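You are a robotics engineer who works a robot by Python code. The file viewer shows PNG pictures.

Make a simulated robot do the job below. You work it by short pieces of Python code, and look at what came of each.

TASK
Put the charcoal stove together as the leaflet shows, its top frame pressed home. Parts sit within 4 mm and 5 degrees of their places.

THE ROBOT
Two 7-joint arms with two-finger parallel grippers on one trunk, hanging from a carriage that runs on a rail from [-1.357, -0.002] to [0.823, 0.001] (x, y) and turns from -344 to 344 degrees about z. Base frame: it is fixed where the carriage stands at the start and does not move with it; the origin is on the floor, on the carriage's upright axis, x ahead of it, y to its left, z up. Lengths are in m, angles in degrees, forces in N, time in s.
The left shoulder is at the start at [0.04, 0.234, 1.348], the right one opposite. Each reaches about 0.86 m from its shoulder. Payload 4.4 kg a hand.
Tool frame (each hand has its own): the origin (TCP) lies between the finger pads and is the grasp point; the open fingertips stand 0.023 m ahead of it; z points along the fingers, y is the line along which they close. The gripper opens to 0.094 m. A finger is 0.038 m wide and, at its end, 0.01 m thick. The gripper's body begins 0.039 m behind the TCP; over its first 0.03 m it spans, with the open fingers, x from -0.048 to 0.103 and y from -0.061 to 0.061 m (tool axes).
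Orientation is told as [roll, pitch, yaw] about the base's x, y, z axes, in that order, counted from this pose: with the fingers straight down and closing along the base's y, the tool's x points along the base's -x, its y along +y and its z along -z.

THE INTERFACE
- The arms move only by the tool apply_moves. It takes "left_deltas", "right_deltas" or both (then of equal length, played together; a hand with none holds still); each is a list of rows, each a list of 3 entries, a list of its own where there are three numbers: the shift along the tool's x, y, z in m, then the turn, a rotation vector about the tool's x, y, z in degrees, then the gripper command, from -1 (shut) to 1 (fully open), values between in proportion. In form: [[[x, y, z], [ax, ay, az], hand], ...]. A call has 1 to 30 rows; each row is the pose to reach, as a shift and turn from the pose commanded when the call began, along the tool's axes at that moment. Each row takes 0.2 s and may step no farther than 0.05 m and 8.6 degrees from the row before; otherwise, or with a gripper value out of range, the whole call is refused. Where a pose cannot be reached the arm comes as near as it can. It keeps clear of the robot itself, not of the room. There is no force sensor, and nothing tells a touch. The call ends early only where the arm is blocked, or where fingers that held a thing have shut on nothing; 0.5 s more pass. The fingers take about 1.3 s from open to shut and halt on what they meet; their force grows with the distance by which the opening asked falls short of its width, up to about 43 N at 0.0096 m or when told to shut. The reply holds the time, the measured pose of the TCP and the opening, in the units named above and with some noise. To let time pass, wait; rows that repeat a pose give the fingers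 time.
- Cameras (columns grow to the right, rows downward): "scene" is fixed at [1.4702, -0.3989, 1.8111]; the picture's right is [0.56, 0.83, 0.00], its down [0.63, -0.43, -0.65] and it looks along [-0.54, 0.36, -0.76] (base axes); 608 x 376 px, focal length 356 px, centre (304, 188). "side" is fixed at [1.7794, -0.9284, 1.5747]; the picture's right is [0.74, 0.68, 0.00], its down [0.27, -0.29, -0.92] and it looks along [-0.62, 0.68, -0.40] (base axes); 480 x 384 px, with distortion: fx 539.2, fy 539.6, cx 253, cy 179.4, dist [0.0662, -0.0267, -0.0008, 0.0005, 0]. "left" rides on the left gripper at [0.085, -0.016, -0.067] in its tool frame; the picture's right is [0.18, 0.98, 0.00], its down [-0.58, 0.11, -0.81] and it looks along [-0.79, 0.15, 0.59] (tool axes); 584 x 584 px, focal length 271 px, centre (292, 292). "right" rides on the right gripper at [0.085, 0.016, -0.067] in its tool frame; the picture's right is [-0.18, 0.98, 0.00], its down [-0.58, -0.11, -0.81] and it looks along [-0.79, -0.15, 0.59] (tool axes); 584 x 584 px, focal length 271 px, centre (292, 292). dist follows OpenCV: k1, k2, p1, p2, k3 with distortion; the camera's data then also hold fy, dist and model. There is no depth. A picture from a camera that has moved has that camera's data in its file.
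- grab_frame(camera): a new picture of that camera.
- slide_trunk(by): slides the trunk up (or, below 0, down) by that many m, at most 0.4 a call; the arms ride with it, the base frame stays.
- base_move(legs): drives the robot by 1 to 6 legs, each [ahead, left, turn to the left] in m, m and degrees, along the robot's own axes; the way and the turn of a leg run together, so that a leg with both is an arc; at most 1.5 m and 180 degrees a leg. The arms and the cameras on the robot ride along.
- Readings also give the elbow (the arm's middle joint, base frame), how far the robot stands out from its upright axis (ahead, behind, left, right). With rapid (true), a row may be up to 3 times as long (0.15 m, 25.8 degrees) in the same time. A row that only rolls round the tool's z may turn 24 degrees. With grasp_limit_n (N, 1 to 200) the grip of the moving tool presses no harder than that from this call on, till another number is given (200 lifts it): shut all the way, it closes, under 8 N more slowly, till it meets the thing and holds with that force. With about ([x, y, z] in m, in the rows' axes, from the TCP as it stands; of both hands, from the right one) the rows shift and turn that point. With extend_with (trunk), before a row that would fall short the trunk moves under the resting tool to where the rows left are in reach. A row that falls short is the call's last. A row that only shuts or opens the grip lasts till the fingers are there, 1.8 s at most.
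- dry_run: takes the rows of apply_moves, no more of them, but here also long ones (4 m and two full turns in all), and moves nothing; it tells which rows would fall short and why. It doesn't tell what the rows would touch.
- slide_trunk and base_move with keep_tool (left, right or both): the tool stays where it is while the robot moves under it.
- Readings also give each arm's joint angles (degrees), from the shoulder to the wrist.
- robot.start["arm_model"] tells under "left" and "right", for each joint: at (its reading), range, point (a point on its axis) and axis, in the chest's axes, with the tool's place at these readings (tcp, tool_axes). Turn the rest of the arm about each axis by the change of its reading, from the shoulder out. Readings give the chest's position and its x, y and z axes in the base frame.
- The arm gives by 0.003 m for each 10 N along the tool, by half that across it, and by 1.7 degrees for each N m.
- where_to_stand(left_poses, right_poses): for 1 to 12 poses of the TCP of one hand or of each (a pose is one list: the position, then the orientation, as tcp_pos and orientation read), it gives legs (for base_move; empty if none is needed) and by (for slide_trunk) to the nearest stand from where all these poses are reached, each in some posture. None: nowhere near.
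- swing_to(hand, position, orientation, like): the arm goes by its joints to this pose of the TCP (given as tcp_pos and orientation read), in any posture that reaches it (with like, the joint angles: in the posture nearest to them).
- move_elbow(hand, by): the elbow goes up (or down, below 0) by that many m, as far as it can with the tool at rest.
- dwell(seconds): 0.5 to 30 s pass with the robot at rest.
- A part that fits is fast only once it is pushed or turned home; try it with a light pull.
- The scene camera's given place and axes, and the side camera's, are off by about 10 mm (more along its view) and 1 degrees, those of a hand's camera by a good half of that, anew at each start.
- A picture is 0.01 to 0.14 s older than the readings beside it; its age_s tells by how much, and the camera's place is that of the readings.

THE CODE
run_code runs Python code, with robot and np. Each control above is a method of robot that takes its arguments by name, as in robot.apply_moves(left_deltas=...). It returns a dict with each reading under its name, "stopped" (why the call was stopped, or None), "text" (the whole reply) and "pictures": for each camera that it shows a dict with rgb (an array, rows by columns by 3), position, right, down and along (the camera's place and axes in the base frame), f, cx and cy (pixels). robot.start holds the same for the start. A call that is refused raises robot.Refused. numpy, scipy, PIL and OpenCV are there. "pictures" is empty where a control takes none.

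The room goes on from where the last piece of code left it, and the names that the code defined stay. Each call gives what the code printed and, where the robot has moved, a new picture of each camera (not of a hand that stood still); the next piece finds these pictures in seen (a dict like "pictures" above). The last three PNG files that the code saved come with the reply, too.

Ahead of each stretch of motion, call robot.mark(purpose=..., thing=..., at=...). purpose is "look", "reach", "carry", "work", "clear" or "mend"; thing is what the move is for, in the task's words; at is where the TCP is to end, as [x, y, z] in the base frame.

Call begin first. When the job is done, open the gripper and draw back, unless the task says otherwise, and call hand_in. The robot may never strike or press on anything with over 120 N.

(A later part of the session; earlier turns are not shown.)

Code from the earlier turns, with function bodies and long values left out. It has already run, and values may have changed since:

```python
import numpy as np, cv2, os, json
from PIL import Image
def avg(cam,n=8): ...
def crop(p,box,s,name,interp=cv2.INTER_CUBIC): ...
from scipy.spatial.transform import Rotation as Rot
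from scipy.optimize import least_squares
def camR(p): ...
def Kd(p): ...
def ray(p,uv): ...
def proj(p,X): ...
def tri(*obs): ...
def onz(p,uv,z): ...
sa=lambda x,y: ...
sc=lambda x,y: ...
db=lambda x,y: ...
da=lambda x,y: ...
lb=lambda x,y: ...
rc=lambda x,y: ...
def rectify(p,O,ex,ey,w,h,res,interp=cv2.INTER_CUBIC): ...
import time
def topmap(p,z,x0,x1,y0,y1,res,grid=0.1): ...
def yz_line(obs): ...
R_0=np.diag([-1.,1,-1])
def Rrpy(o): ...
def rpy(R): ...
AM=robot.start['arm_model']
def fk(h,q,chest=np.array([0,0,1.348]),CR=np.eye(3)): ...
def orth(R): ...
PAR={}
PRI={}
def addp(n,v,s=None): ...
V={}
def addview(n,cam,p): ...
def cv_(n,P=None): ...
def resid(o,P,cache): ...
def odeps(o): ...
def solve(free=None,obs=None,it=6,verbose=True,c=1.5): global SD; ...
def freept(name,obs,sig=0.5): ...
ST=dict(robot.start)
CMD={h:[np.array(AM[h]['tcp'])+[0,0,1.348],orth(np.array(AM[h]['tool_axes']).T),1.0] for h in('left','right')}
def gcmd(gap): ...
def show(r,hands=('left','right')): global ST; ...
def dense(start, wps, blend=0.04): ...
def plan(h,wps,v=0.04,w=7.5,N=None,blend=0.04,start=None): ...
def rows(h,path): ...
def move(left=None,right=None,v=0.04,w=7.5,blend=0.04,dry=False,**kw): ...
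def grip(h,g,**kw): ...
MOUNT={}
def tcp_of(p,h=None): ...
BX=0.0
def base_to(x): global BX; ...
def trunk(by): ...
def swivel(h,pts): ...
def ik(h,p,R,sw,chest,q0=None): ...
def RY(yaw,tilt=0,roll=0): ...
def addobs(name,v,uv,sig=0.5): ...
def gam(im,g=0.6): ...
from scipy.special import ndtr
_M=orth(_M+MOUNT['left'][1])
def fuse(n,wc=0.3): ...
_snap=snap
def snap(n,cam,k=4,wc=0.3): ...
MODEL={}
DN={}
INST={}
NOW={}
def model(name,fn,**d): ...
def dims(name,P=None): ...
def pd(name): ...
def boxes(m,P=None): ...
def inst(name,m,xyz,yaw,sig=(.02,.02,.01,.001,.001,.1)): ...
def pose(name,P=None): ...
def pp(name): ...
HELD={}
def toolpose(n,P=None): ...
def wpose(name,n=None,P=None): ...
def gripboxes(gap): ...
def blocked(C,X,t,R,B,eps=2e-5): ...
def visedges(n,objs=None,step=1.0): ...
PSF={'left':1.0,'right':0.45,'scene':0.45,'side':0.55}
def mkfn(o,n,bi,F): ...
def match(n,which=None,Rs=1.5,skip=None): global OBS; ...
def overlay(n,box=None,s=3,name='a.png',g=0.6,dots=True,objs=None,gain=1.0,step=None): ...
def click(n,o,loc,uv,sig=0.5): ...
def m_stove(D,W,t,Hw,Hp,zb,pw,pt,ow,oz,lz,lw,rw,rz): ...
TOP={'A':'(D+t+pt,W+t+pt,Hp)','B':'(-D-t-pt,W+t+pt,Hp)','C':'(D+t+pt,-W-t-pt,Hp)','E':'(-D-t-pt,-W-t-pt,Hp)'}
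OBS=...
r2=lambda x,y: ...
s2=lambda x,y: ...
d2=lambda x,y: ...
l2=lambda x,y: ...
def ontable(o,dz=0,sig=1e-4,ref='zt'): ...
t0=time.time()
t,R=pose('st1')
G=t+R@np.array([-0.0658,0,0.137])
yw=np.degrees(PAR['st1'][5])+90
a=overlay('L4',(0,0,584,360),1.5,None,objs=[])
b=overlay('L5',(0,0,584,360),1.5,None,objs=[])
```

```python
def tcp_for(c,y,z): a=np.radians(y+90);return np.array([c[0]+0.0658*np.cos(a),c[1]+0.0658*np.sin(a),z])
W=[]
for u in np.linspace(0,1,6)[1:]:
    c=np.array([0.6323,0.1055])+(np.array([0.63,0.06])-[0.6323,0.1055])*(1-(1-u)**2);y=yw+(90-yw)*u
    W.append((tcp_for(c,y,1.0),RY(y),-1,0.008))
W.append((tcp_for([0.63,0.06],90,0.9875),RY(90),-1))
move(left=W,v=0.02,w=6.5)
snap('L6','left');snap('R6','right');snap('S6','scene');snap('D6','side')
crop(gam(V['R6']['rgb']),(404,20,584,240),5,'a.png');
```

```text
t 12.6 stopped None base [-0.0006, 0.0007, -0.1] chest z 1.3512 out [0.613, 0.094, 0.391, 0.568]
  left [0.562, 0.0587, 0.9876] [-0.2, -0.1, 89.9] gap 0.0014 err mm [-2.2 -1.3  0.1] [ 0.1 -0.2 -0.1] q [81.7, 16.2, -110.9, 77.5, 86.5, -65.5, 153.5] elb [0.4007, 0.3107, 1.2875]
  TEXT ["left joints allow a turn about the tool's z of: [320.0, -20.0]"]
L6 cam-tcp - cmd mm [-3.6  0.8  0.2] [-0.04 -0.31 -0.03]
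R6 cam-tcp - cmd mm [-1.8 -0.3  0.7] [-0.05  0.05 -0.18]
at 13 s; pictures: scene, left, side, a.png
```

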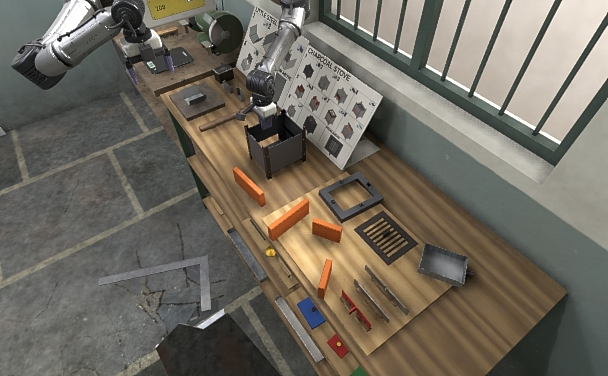

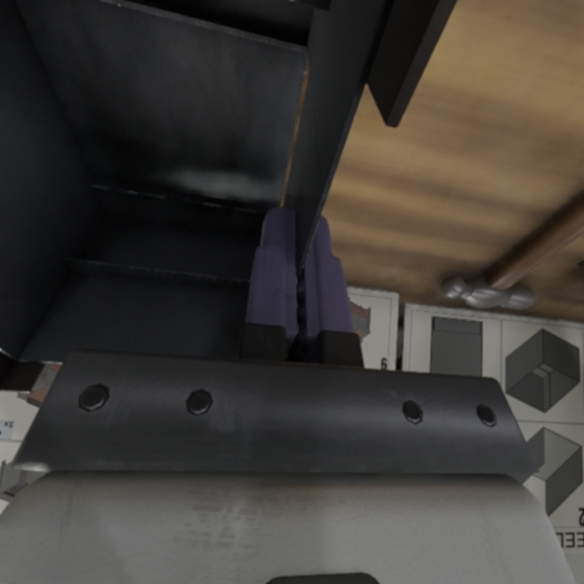

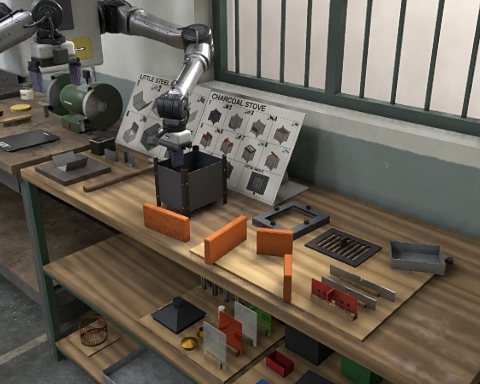

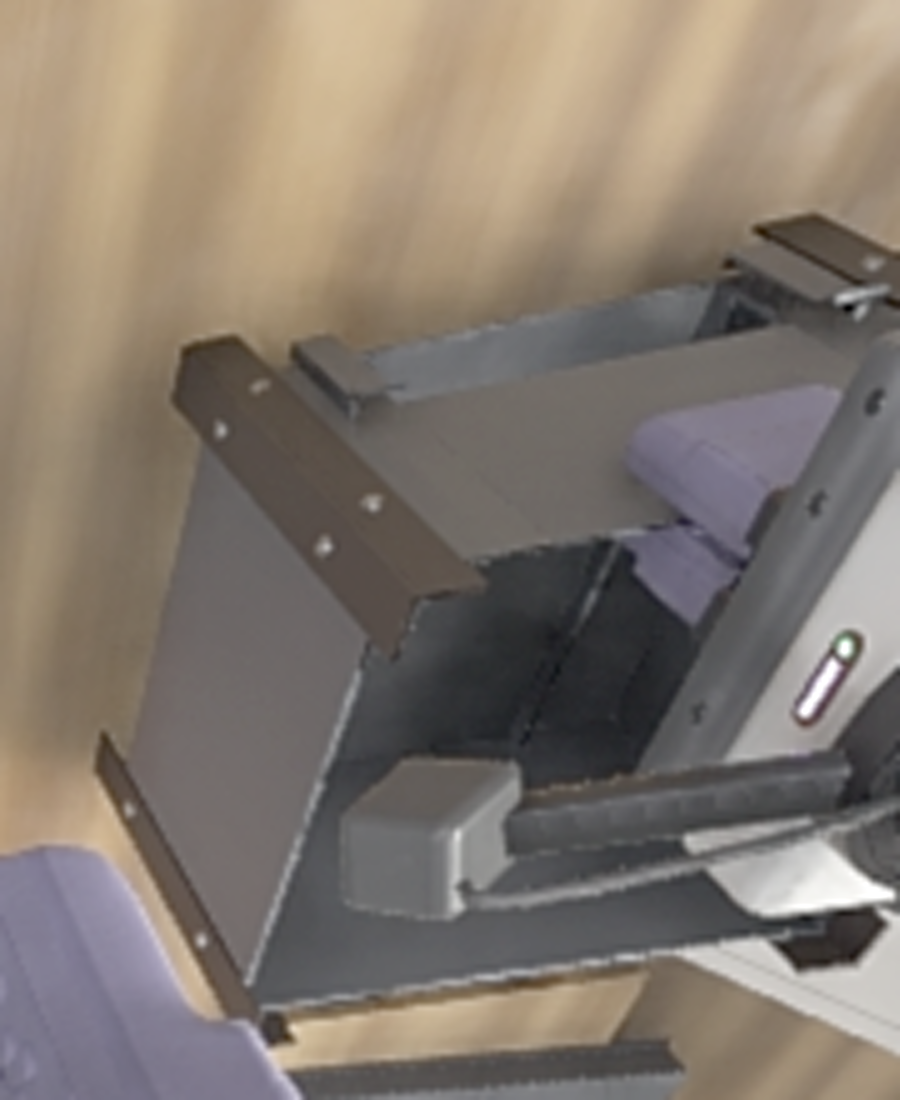

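```python
robot.mark(purpose='clear',thing='stove body',at=[0.54,0.08,1.08])
grip('left',gcmd(0.025))
p=CMD['left'][0].copy()
move(left=[(p+[0,0,0.055],RY(90),gcmd(0.035),0.015),([0.54,0.08,1.08],RY(25),gcmd(0.045))],right=[([0.45,-0.21,1.14],RY(45),gcmd(0.07))],w=8.3)
inst('st3','stove',[.628,.059,.8513],0,(.02,.02,.01,.0003,.0003,.1));ontable('st3');NOW['stove']='st3'
snap('L7','left');snap('R7','right')
a=overlay('L7',(0,0,584,360),2,'a.png');b=overlay('R7',(0,0,584,360),2,'b.png')
```

```text
t 13.3 stopped None base [-0.0006, 0.0007, -0.1] chest z 1.3511 out [0.616, 0.094, 0.389, 0.568]
  left [0.5647, 0.0597, 0.9892] [-0.1, 0.3, 89.9] gap 0.0253 err mm [ 0.5 -0.3  1.7] [-0.3 -0.1 -0.1] q [81.4, 16.0, -110.7, 76.8, 86.9, -65.7, 152.9] elb [0.4024, 0.3081, 1.2849]
  TEXT ["left joints allow a turn about the tool's z of: [320.0, -20.0]"]
t 16.1 stopped None base [-0.0006, 0.0007, -0.1] chest z 1.3483 out [0.59, 0.094, 0.431, 0.571]
  left [0.5389, 0.0794, 1.08] [0.1, -0.1, 25.2] gap 0.0456 err mm [-1.1 -0.6  0. ] [ 0.1 -0.   0.2] q [91.0, 23.2, -109.0, 91.7, 90.3, -71.5, 93.4] elb [0.3974, 0.356, 1.3474]
  right [0.45, -0.2103, 1.1386] [-0.1, 0.2, 45.0] gap 0.0713 err mm [ 0.  -0.3 -1.4] [-0.2  0.1  0. ] q [73.8, 49.4, -78.2, 118.5, 80.4, -94.6, 22.5] elb [0.2989, -0.5023, 1.2837]
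  TEXT ["left joints allow a turn about the tool's z of: [260.0, -80.0]", "right joints allow a turn about the tool's z of: [150.0, -190.0]"]
L7 cam-tcp - cmd mm [-2.8 -0.7  0.1] [ 0.09 -0.06  0.06]
R7 cam-tcp - cmd mm [-1.9  0.6 -0.2] [-0.2   0.01  0.21]
at 16 s; pictures: scene, right, left, side, a.png, b.png
```

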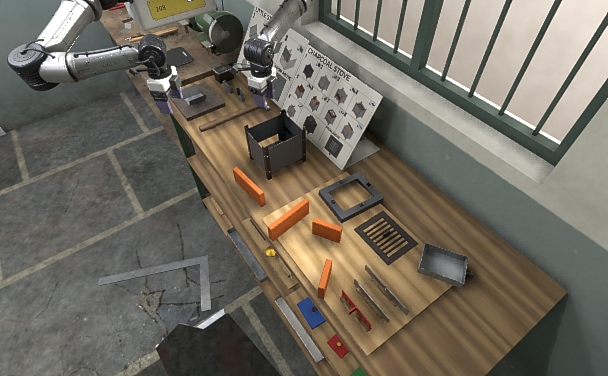

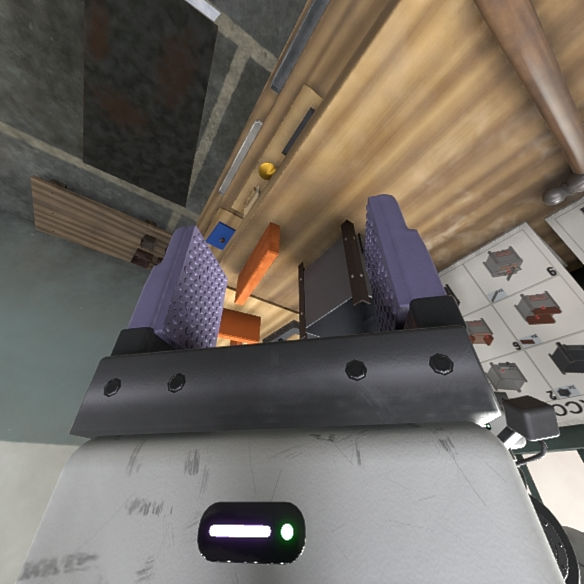

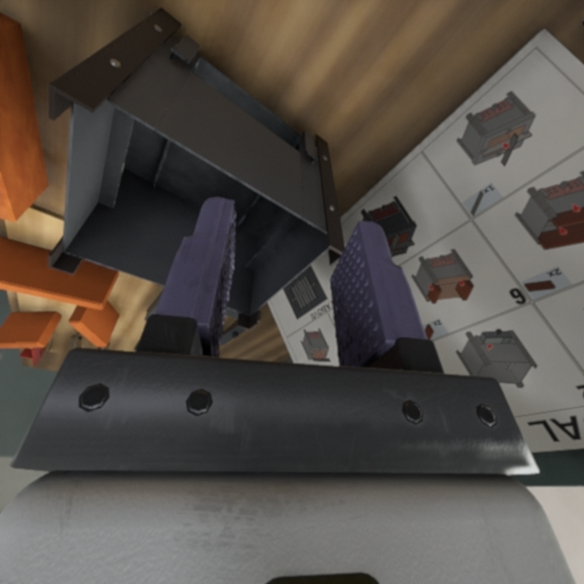

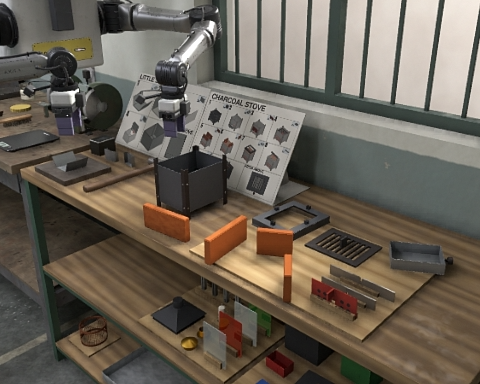

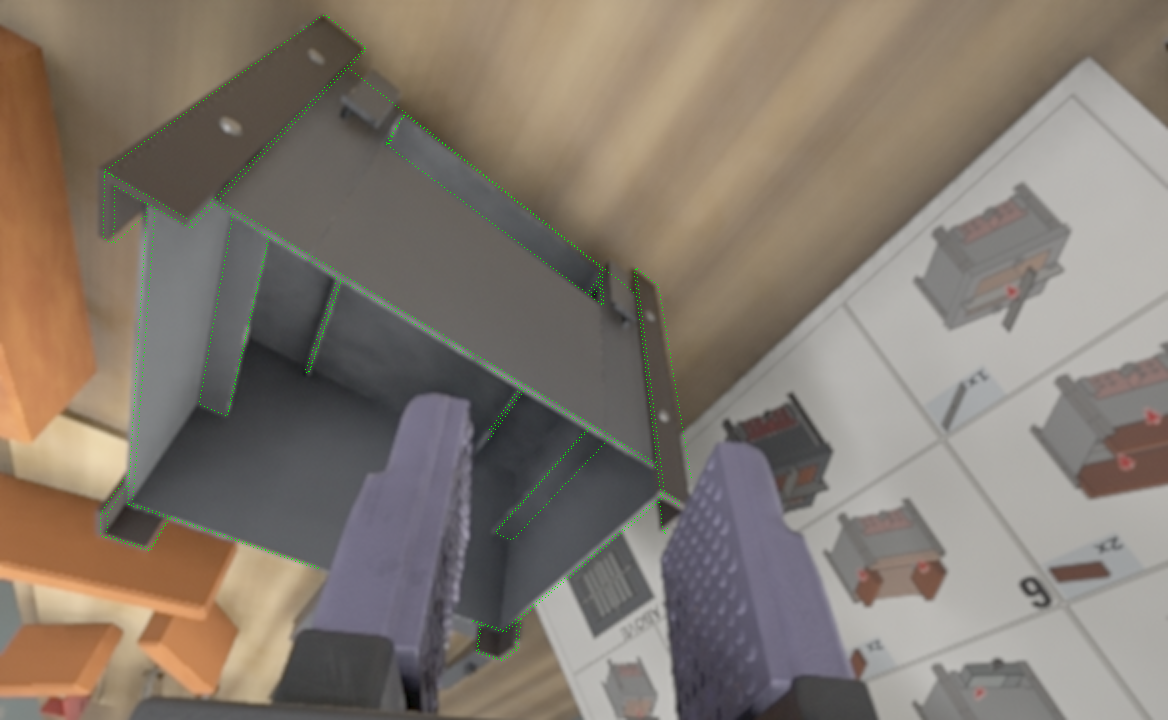

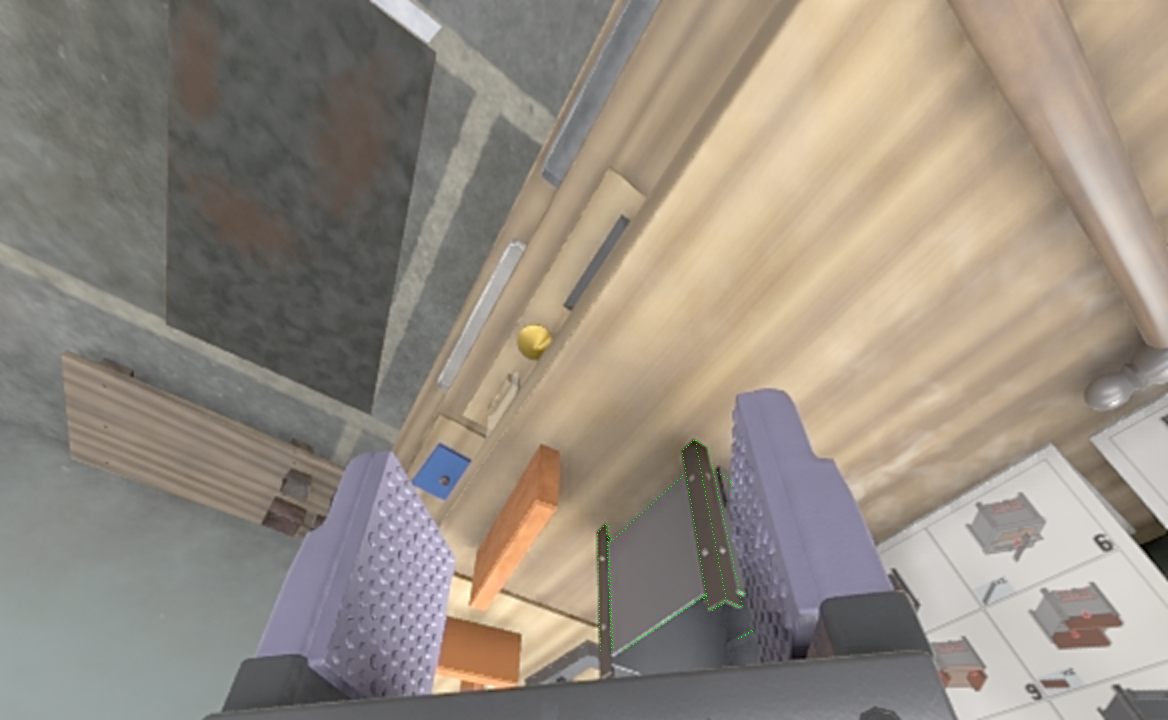

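```python
robot.mark(purpose='reach',thing='ash tray',at=[1.37,0.25,0.89])
move(left=[([0.585,0.13,1.10],RY(-65),gcmd(0.06))],right=[([0.44,-0.20,1.07],RY(90),gcmd(0.06))],w=8.3)
snap('L8','left');snap('R8','right');snap('S8','scene');snap('D8','side')
def m_stove(D,W,t,Hw,Hp,zb,pw,pt,ow,oz,lz,lw,rw,rz):
    B=[[D,D+t,-W,W,zb,Hw],[-D-t,-D,-ow,ow,oz,Hw],[-D-t,D+t,-W-t,W+t,zb-t,zb]]
    for s in(1,-1):
        B+=[[-D-t,D+t,s*W,s*(W+t),zb,Hw],[-D-t,-D,s*ow,s*W,zb,Hw],[-D,D,s*(W-lw),s*W,lz-t,lz],[-D,D,s*rw,s*(rw+t),zb,rz]]
        for u in(1,-1):
            B+=[[u*(D+t),u*(D+t+pt),s*(W+t+pt-pw),s*(W+t),0,Hp],[u*(D+t+pt-pw),u*(D+t+pt),s*(W+t),s*(W+t+pt),0,Hp]]
    return B
MODEL['stove']=m_stove
PAR['d_stove'][DN['stove'].index('rw')]=0.0465
for n in('L5','R5','L6','R6','S6','D6'): V[n]['objs']=[]
V['R6']['objs']=['st3']
OBS=[o for o in OBS if not(o['kind']=='pt' and o['tag'] in('st0','st1'))]
VS=[n for n in V if V[n]['objs'] and n!='R6']
for rs in(4,2.5,1.5,1.2):
    for n in VS: match(n,Rs=rs if n[0]=='L' else min(rs,2))
    solve(it=3,verbose=rs<1.3)
pd('stove');[pp(s) for s in('st0','st1','st2','st3')];print(PAR['m_left'],SD['m_left'],PAR['m_right'],SD['m_right'])
T,Q=toolpose('L4');t,R=pose('st2');print('wall in tool',Q.T@(t+R@[-0.06575,0,0.13]-T))
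a=overlay('L8',(0,0,584,360),2,'a.png');b=overlay('R8',(0,0,584,360),2,'b.png')
```

```text
t 19.5 stopped None base [-0.0006, 0.0007, -0.1] chest z 1.348 out [0.64, 0.094, 0.455, 0.562]
  left [0.585, 0.1302, 1.1] [-0.1, -0.1, -65.0] gap 0.0598 err mm [0.  0.2 0. ] [-0.1  0.  -0. ] q [92.0, 26.7, -107.2, 84.4, 93.6, -73.9, -8.1] elb [0.3879, 0.3769, 1.3494]
  right [0.4413, -0.1994, 1.0693] [-0.1, 0.1, 89.9] gap 0.059 err mm [ 1.3  0.6 -0.7] [-0.1 -0.1 -0.1] q [69.1, 48.2, -84.2, 117.7, 73.0, -87.7, -20.8] elb [0.2966, -0.4905, 1.2522]
  TEXT ["left joints allow a turn about the tool's z of: [160.0, -180.0]", "right joints allow a turn about the tool's z of: [200.0, -150.0]"]
L8 cam-tcp - cmd mm [-1.3  0.2 -0.7] [-0.13  0.19  0.08]
R8 cam-tcp - cmd mm [-1.4  0.2  0.7] [-0.12 -0.14 -0.09]
{'S0': (78, 0.14), 'D0': (86, 0.18), 'L0': (169, 0.2), 'R0': (167, 0.11), 'L1': (217, 0.19), 'L2': (374, 0.2), 'S2': (43, 0.2), 'D2': (51, 0.13), 'R2': (107, 0.1), 'L3': (224, 0.14), 'L4': (167, 0.28), 'L7': (307, 0.2), 'R7': (43, 0.09), 'L8': (176, 0.18), 'R8': (22, 0.1), 'S8': (45, 0.11), 'D8': (59, 0.12)}
stove {'D': ((65.0), (0.1)), 'W': ((79.9), (0.1)), 't': ((1.6), (0.0)), 'Hw': ((144.4), (0.3)), 'Hp': ((159.6), (0.3)), 'zb': ((25.5), (0.2)), 'pw': ((15.2), (0.0)), 'pt': ((1.8), (0.0)), 'ow': ((47.1), (0.1)), 'oz': ((59.7), (0.2)), 'lz': ((83.2), (0.2)), 'lw': ((11.3), (0.1)), 'rw': ((47.2), (0.1)), 'rz': ((33.3), (0.2))}
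st0 [0.6236 0.0536 0.8504] [ -0.03  -0.05 -80.26] sd [0.38 0.37 2.84] [0.04 0.03 0.09]
st1 [0.6324 0.1191 0.8504] [ -0.03  -0.01 -79.72] sd [0.39 0.4  2.84] [0.03 0.03 0.09]
st2 [0.6323 0.118  0.8504] [ -0.3   -0.32 -80.08] sd [0.55 0.55 2.86] [0.05 0.06 0.1 ]
st3 [0.6285 0.0598 0.8504] [ 0.01  0.   -0.19] sd [0.36 0.35 2.84] [0.02 0.02 0.09]
[ 0.0004 -0.0024  0.0063 -0.0046  0.0052 -0.0008] [0.0004 0.0023 0.0017 0.0005 0.0012 0.001 ] [ 0.0025  0.0008 -0.004   0.0028 -0.      0.006 ] [0.0006 0.0023 0.0018 0.0009 0.0013 0.001 ]
wall in tool [-0.0014  0.0006  0.0083]
at 20 s; pictures: scene, right, left, side, a.png, b.png
```

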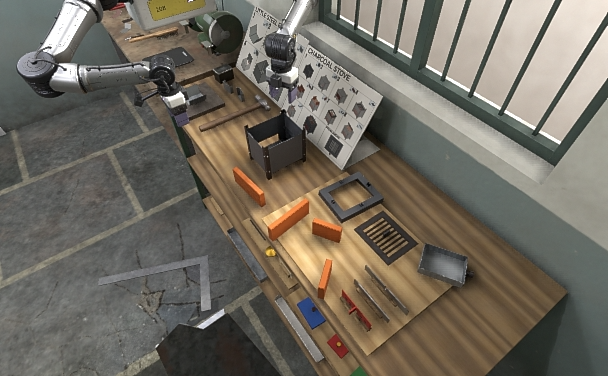

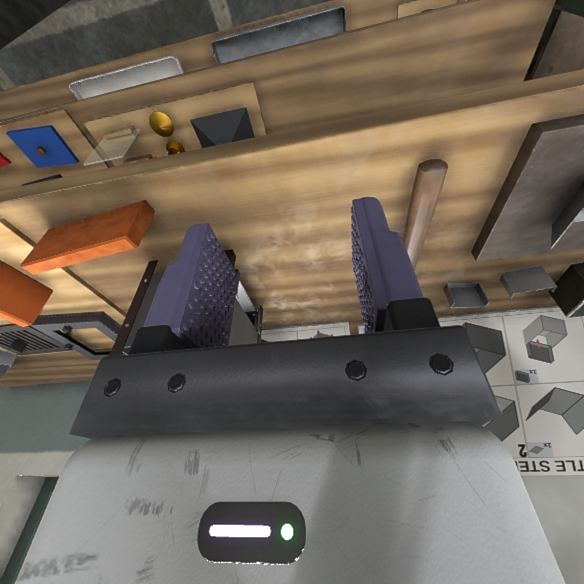

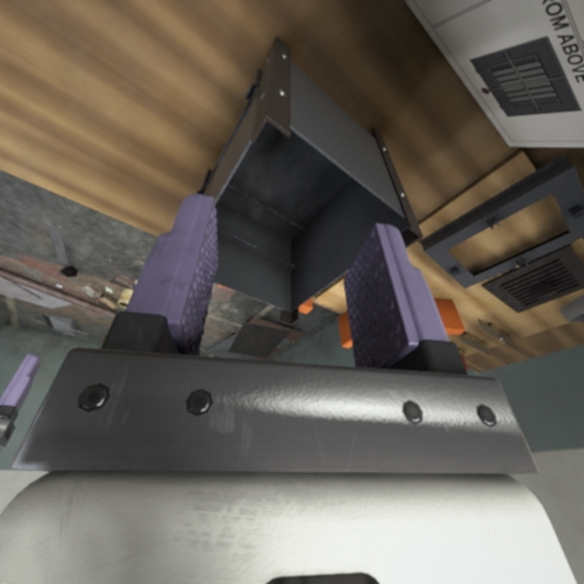

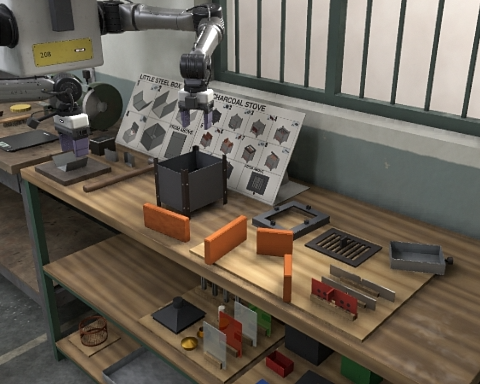

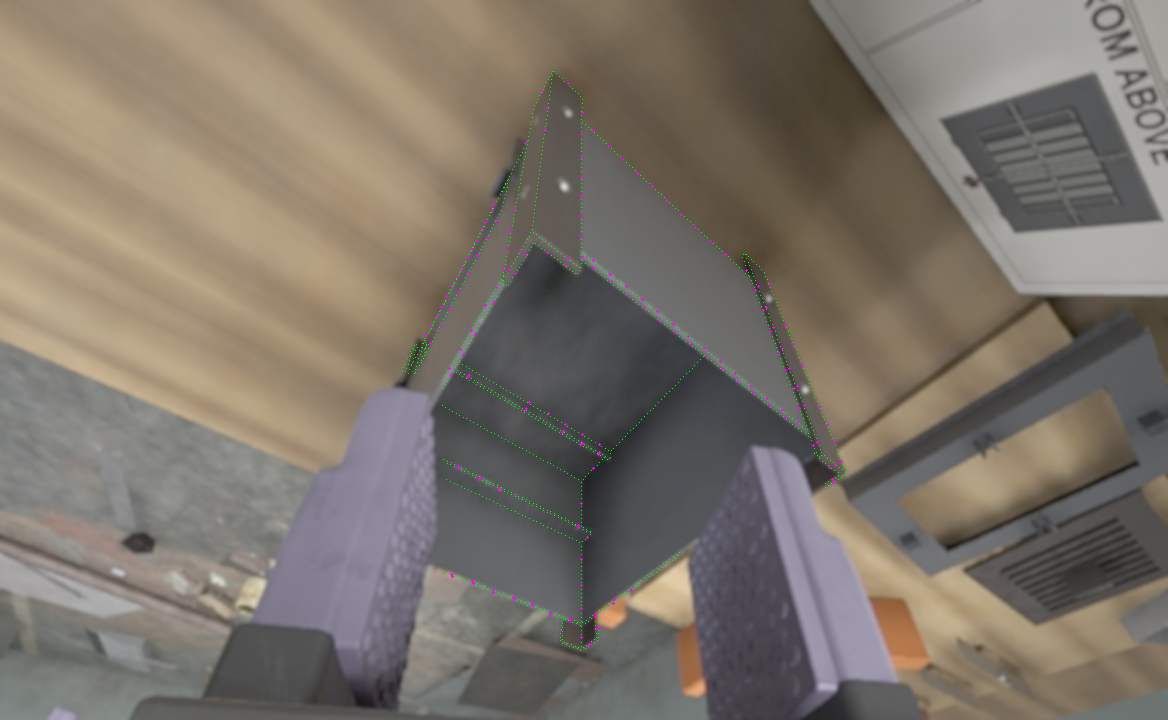

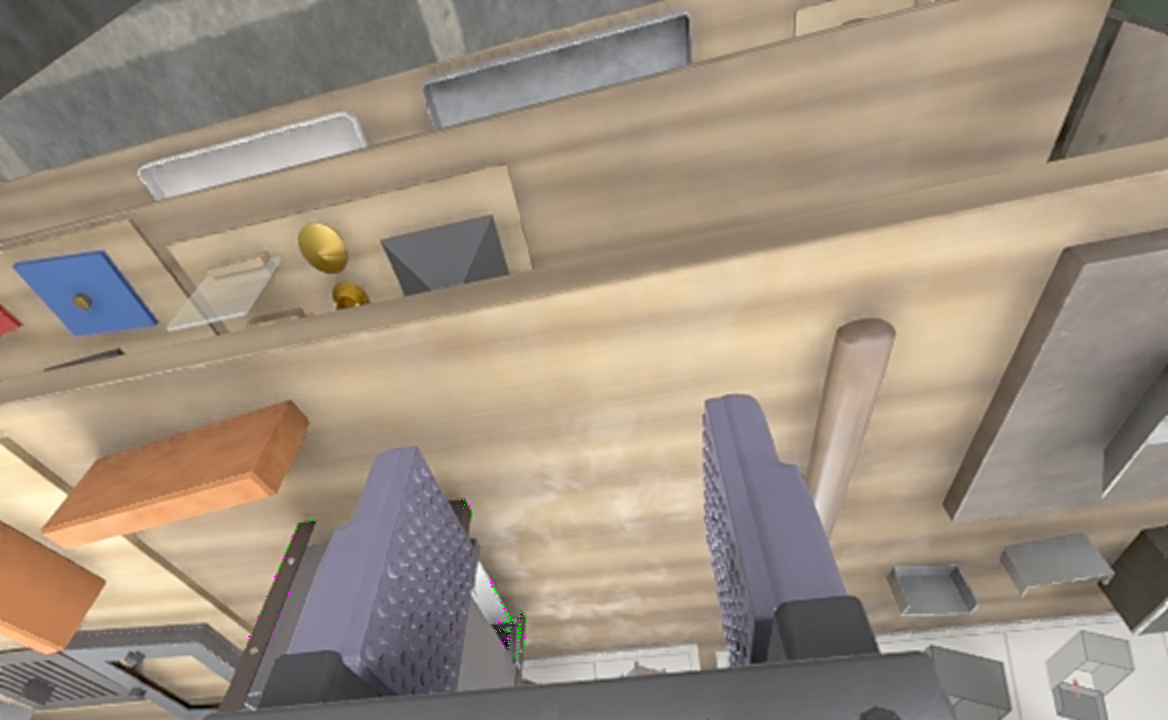

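```python
base_to(0.80)
NOW['stove']='st3'
snap('L9','left');snap('R9','right')
overlay('L9',(0,0,584,360),2.5,'a.png',objs=[]);overlay('R9',(0,0,584,360),2.5,'b.png',objs=[],g=0.9);
```

```text
t 24.0 stopped None base [0.7937, 0.0013, 0.3] chest z 1.3471 out [0.64, 0.094, 0.455, 0.562]
  left [1.3782, 0.1348, 1.0999] [-0.2, 0.0, -64.4] gap 0.0598 err mm [-0.7  3.7 -0.1] [-0.1  0.2  0.6] q [91.9, 26.7, -107.2, 84.4, 93.6, -73.9, -8.0] elb [1.1767, 0.3805, 1.3499]
  right [1.2354, -0.1959, 1.0687] [-0.2, 0.0, 90.3] gap 0.059 err mm [ 1.5  3.  -1.3] [ 0.  -0.2  0.3] q [69.2, 48.3, -84.2, 117.8, 73.0, -87.7, -20.8] elb [1.0936, -0.4903, 1.2553]
L9 cam-tcp - cmd mm [-1.5  5.5 -1.8] [-0.21  0.17  0.56]
R9 cam-tcp - cmd mm [-0.   3.9  1.5] [-0.06 -0.15  0.26]
at 24 s; pictures: scene, right, left, side, a.png, b.png
```

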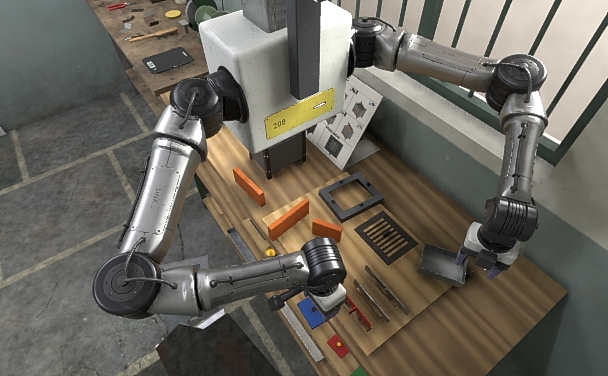

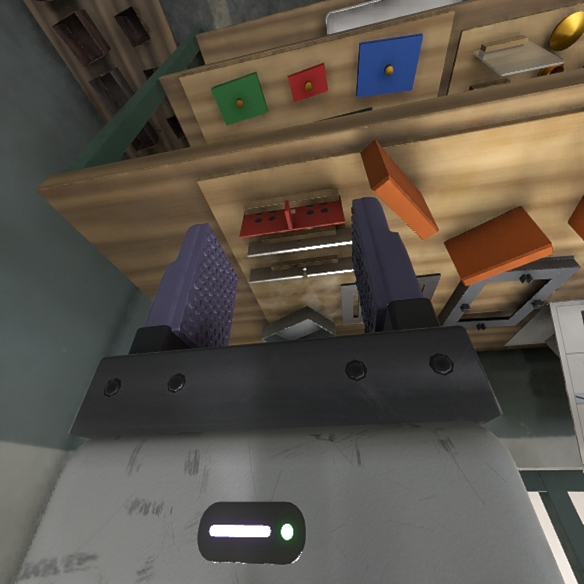

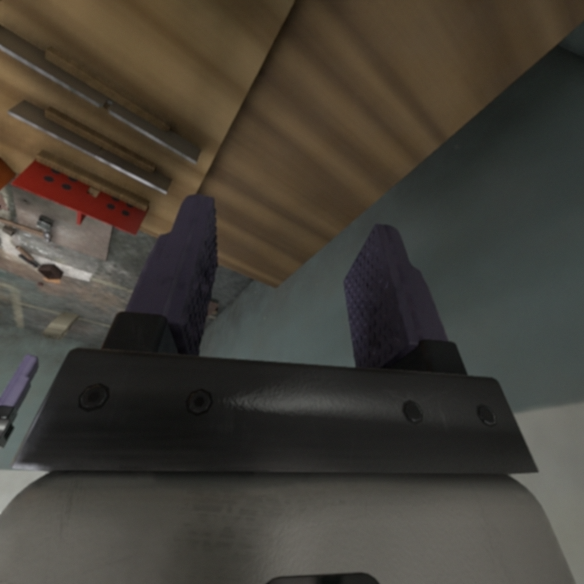

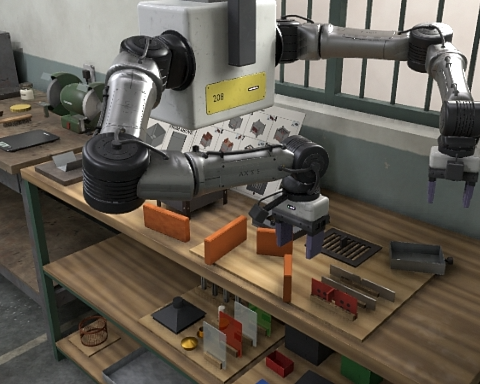

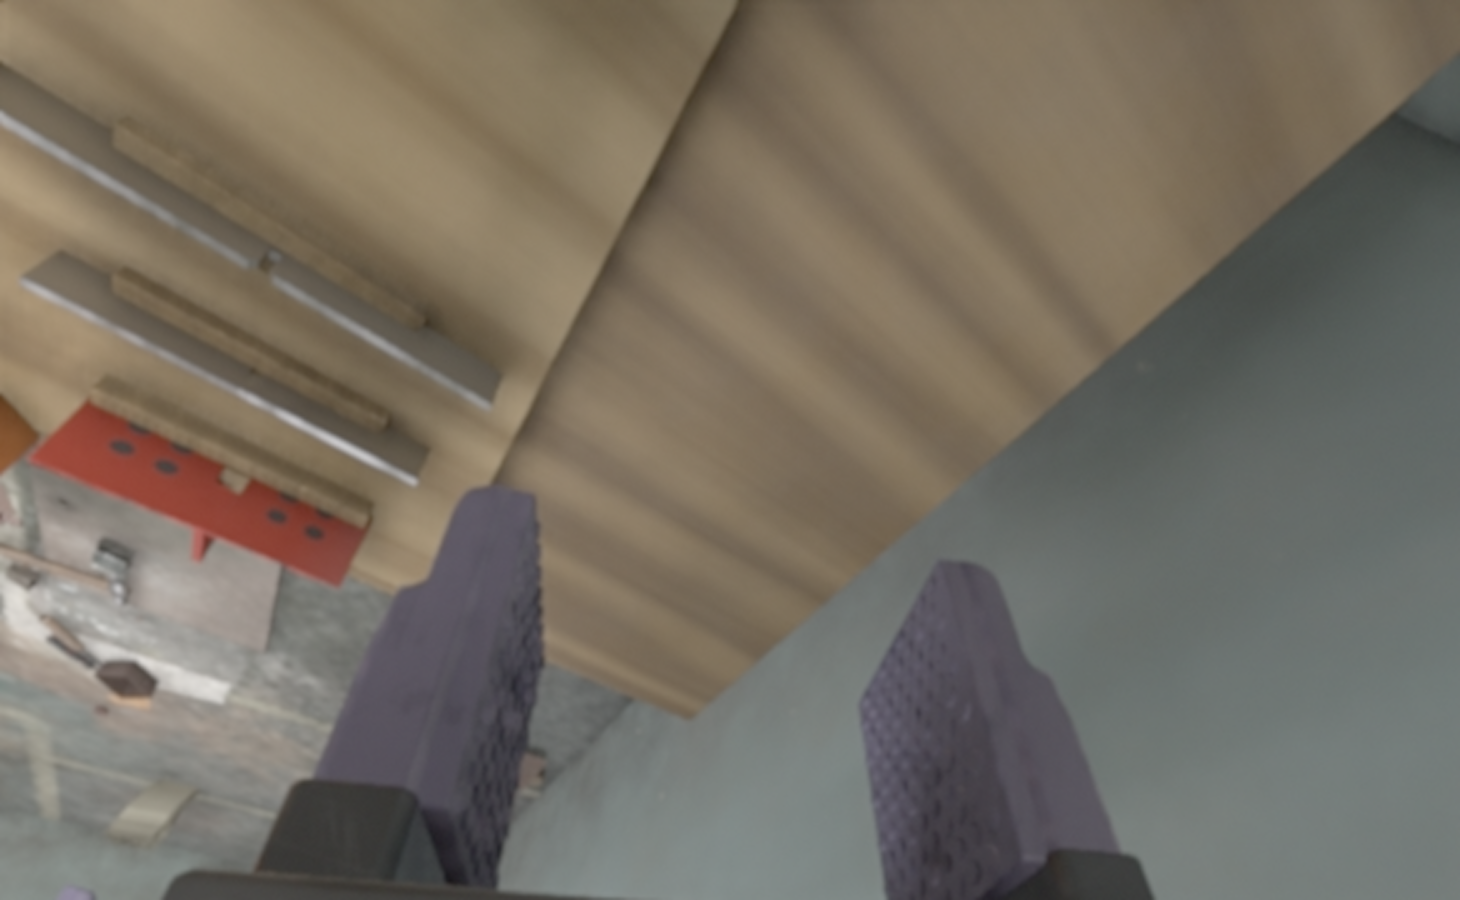

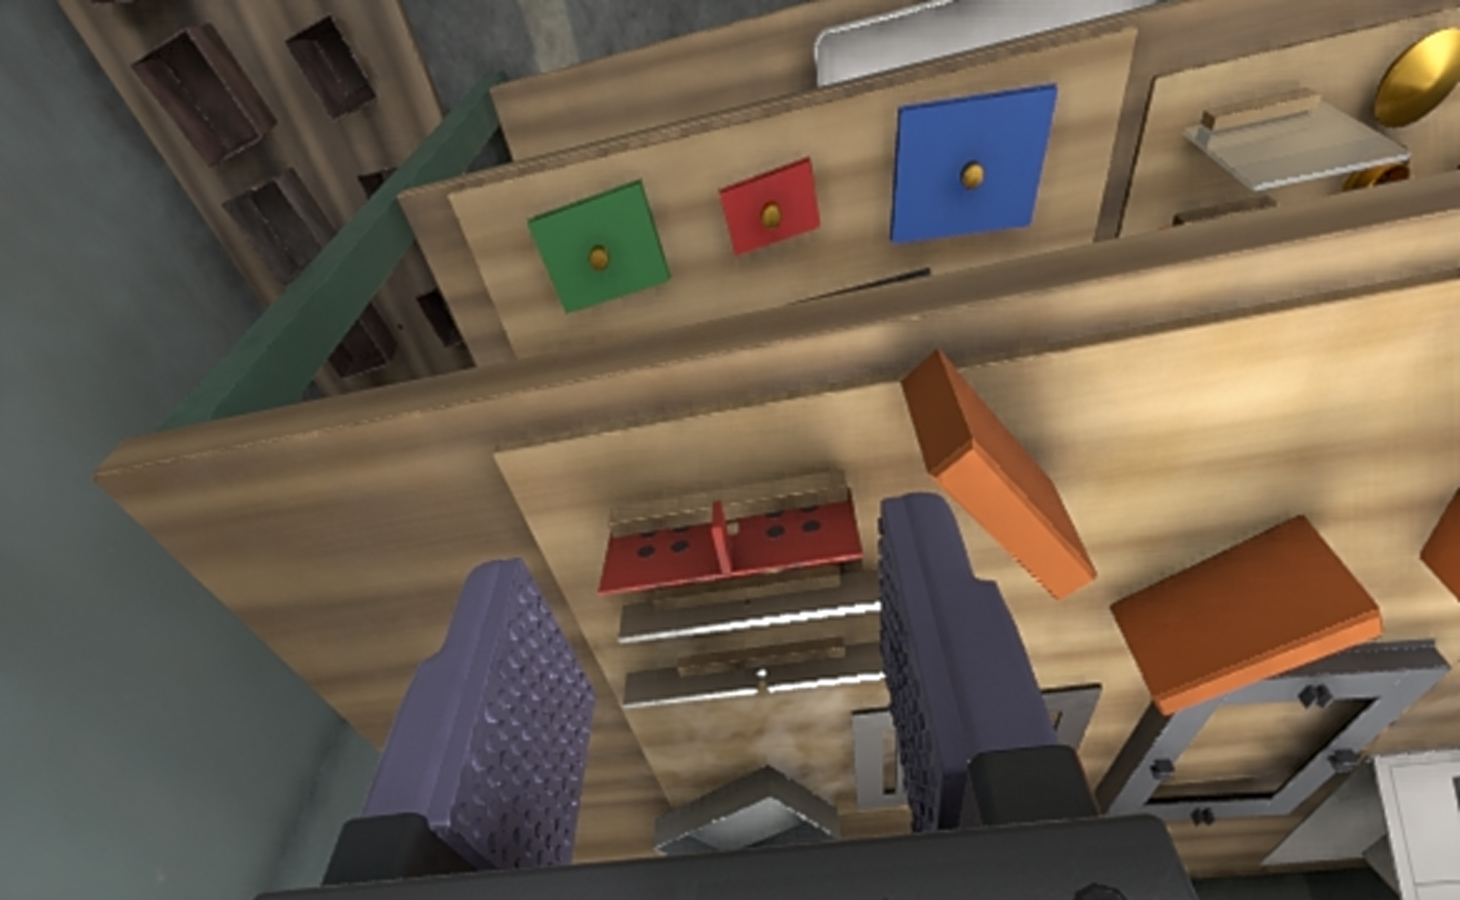

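```python
def Rz(a): return Rot.from_euler('z',a,degrees=True).as_matrix()
BASE=np.array([BX,0.0])   # x, heading used for CMD
SYNC=[]
def bpos(x): return np.array([x,0.0014*x,0])
def sync(hands=('left','right'),first=False):
    global BASE,BX
    rel={h:(Rz(-BASE[1])@(CMD[h][0]-bpos(BASE[0])),Rz(-BASE[1])@CMD[h][1]) for h in CMD}
    if first: SYNC.clear();SYNC.append(('b',ST['robot x, y, heading'],ST['chest position']))
    for h in hands: SYNC.append(('h',rel[h],np.array(ST[h+'_tcp_pos']),Rrpy(ST[h+'_orientation'])))
    def f(b):
        r=[]
        for s in SYNC:
            if s[0]=='b': r+=[(b[0]-s[1][0])/.0006,(b[0]-s[2][0])/.0006,(b[1]-s[1][2])/.1]
            else: r+=list((Rz(b[1])@s[1][0]+bpos(b[0])-s[2])[:2]/.0007)+[Rot.from_matrix(Rz(b[1])@s[1][1]@s[3].T).as_rotvec(degrees=True)[2]/.13]
        return r
    BASE=least_squares(f,BASE).x;BX=BASE[0]
    for h in CMD: CMD[h][0]=Rz(BASE[1])@rel[h][0]+bpos(BASE[0]);CMD[h][1]=Rz(BASE[1])@rel[h][1]
    print('base',BASE)
def base_to(x):
    r=robot.base_move(legs=[[x-BX,0,0]]);ST.update(r);sync(first=True);show(r)
    if r['stopped']: raise RuntimeError('stopped')
sync(first=True)
for n,h in(('L9','left'),('R9','right')): V[n]['cmd']=[np.copy(x) for x in CMD[h]];fuse(n)
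move(left=[([1.385,0.258,0.965],RY(-149,18),gcmd(0.05))],right=[([1.25,-0.155,0.985],RY(90,18),gcmd(0.045))],w=8.3)
sync()
snap('L10','left',8);snap('R10','right')
overlay('L10',(0,0,584,360),2.5,'a.png',objs=[],gain=1.5);overlay('R10',(0,0,584,360),2.5,'b.png',objs=[],g=0.9);
```

```text
base [0.7938 0.3768]
t 27.1 stopped None base [0.794, 0.0013, 0.3] chest z 1.3495 out [0.702, 0.094, 0.475, 0.552]
  left [1.3838, 0.2589, 0.9642] [0.1, -18.4, -148.8] gap 0.0497 err mm [-1.2  0.9 -0.8] [-0.3  0.3  0.2] q [73.8, 30.9, -100.8, 58.9, 103.9, -76.3, -124.7] elb [1.1542, 0.404, 1.2511]
  right [1.2504, -0.1552, 0.9842] [-0.1, -17.9, 89.9] gap 0.0469 err mm [ 0.4 -0.2 -0.8] [-0.1 -0.1 -0.1] q [57.1, 45.6, -82.2, 107.5, 72.3, -65.9, -29.8] elb [1.0788, -0.4765, 1.1988]
  TEXT ["left joints allow a turn about the tool's z of: [40.0, -310.0]", "right joints allow a turn about the tool's z of: [210.0, -140.0]"]
base [0.7937 0.4081]
L10 cam-tcp - cmd mm [-1.5  1.6 -1.1] [-0.22  0.22  0.1 ]
R10 cam-tcp - cmd mm [-1.   0.4  0.3] [-0.04  0.01 -0.07]
at 27 s; pictures: scene, right, left, side, a.png, b.png
```

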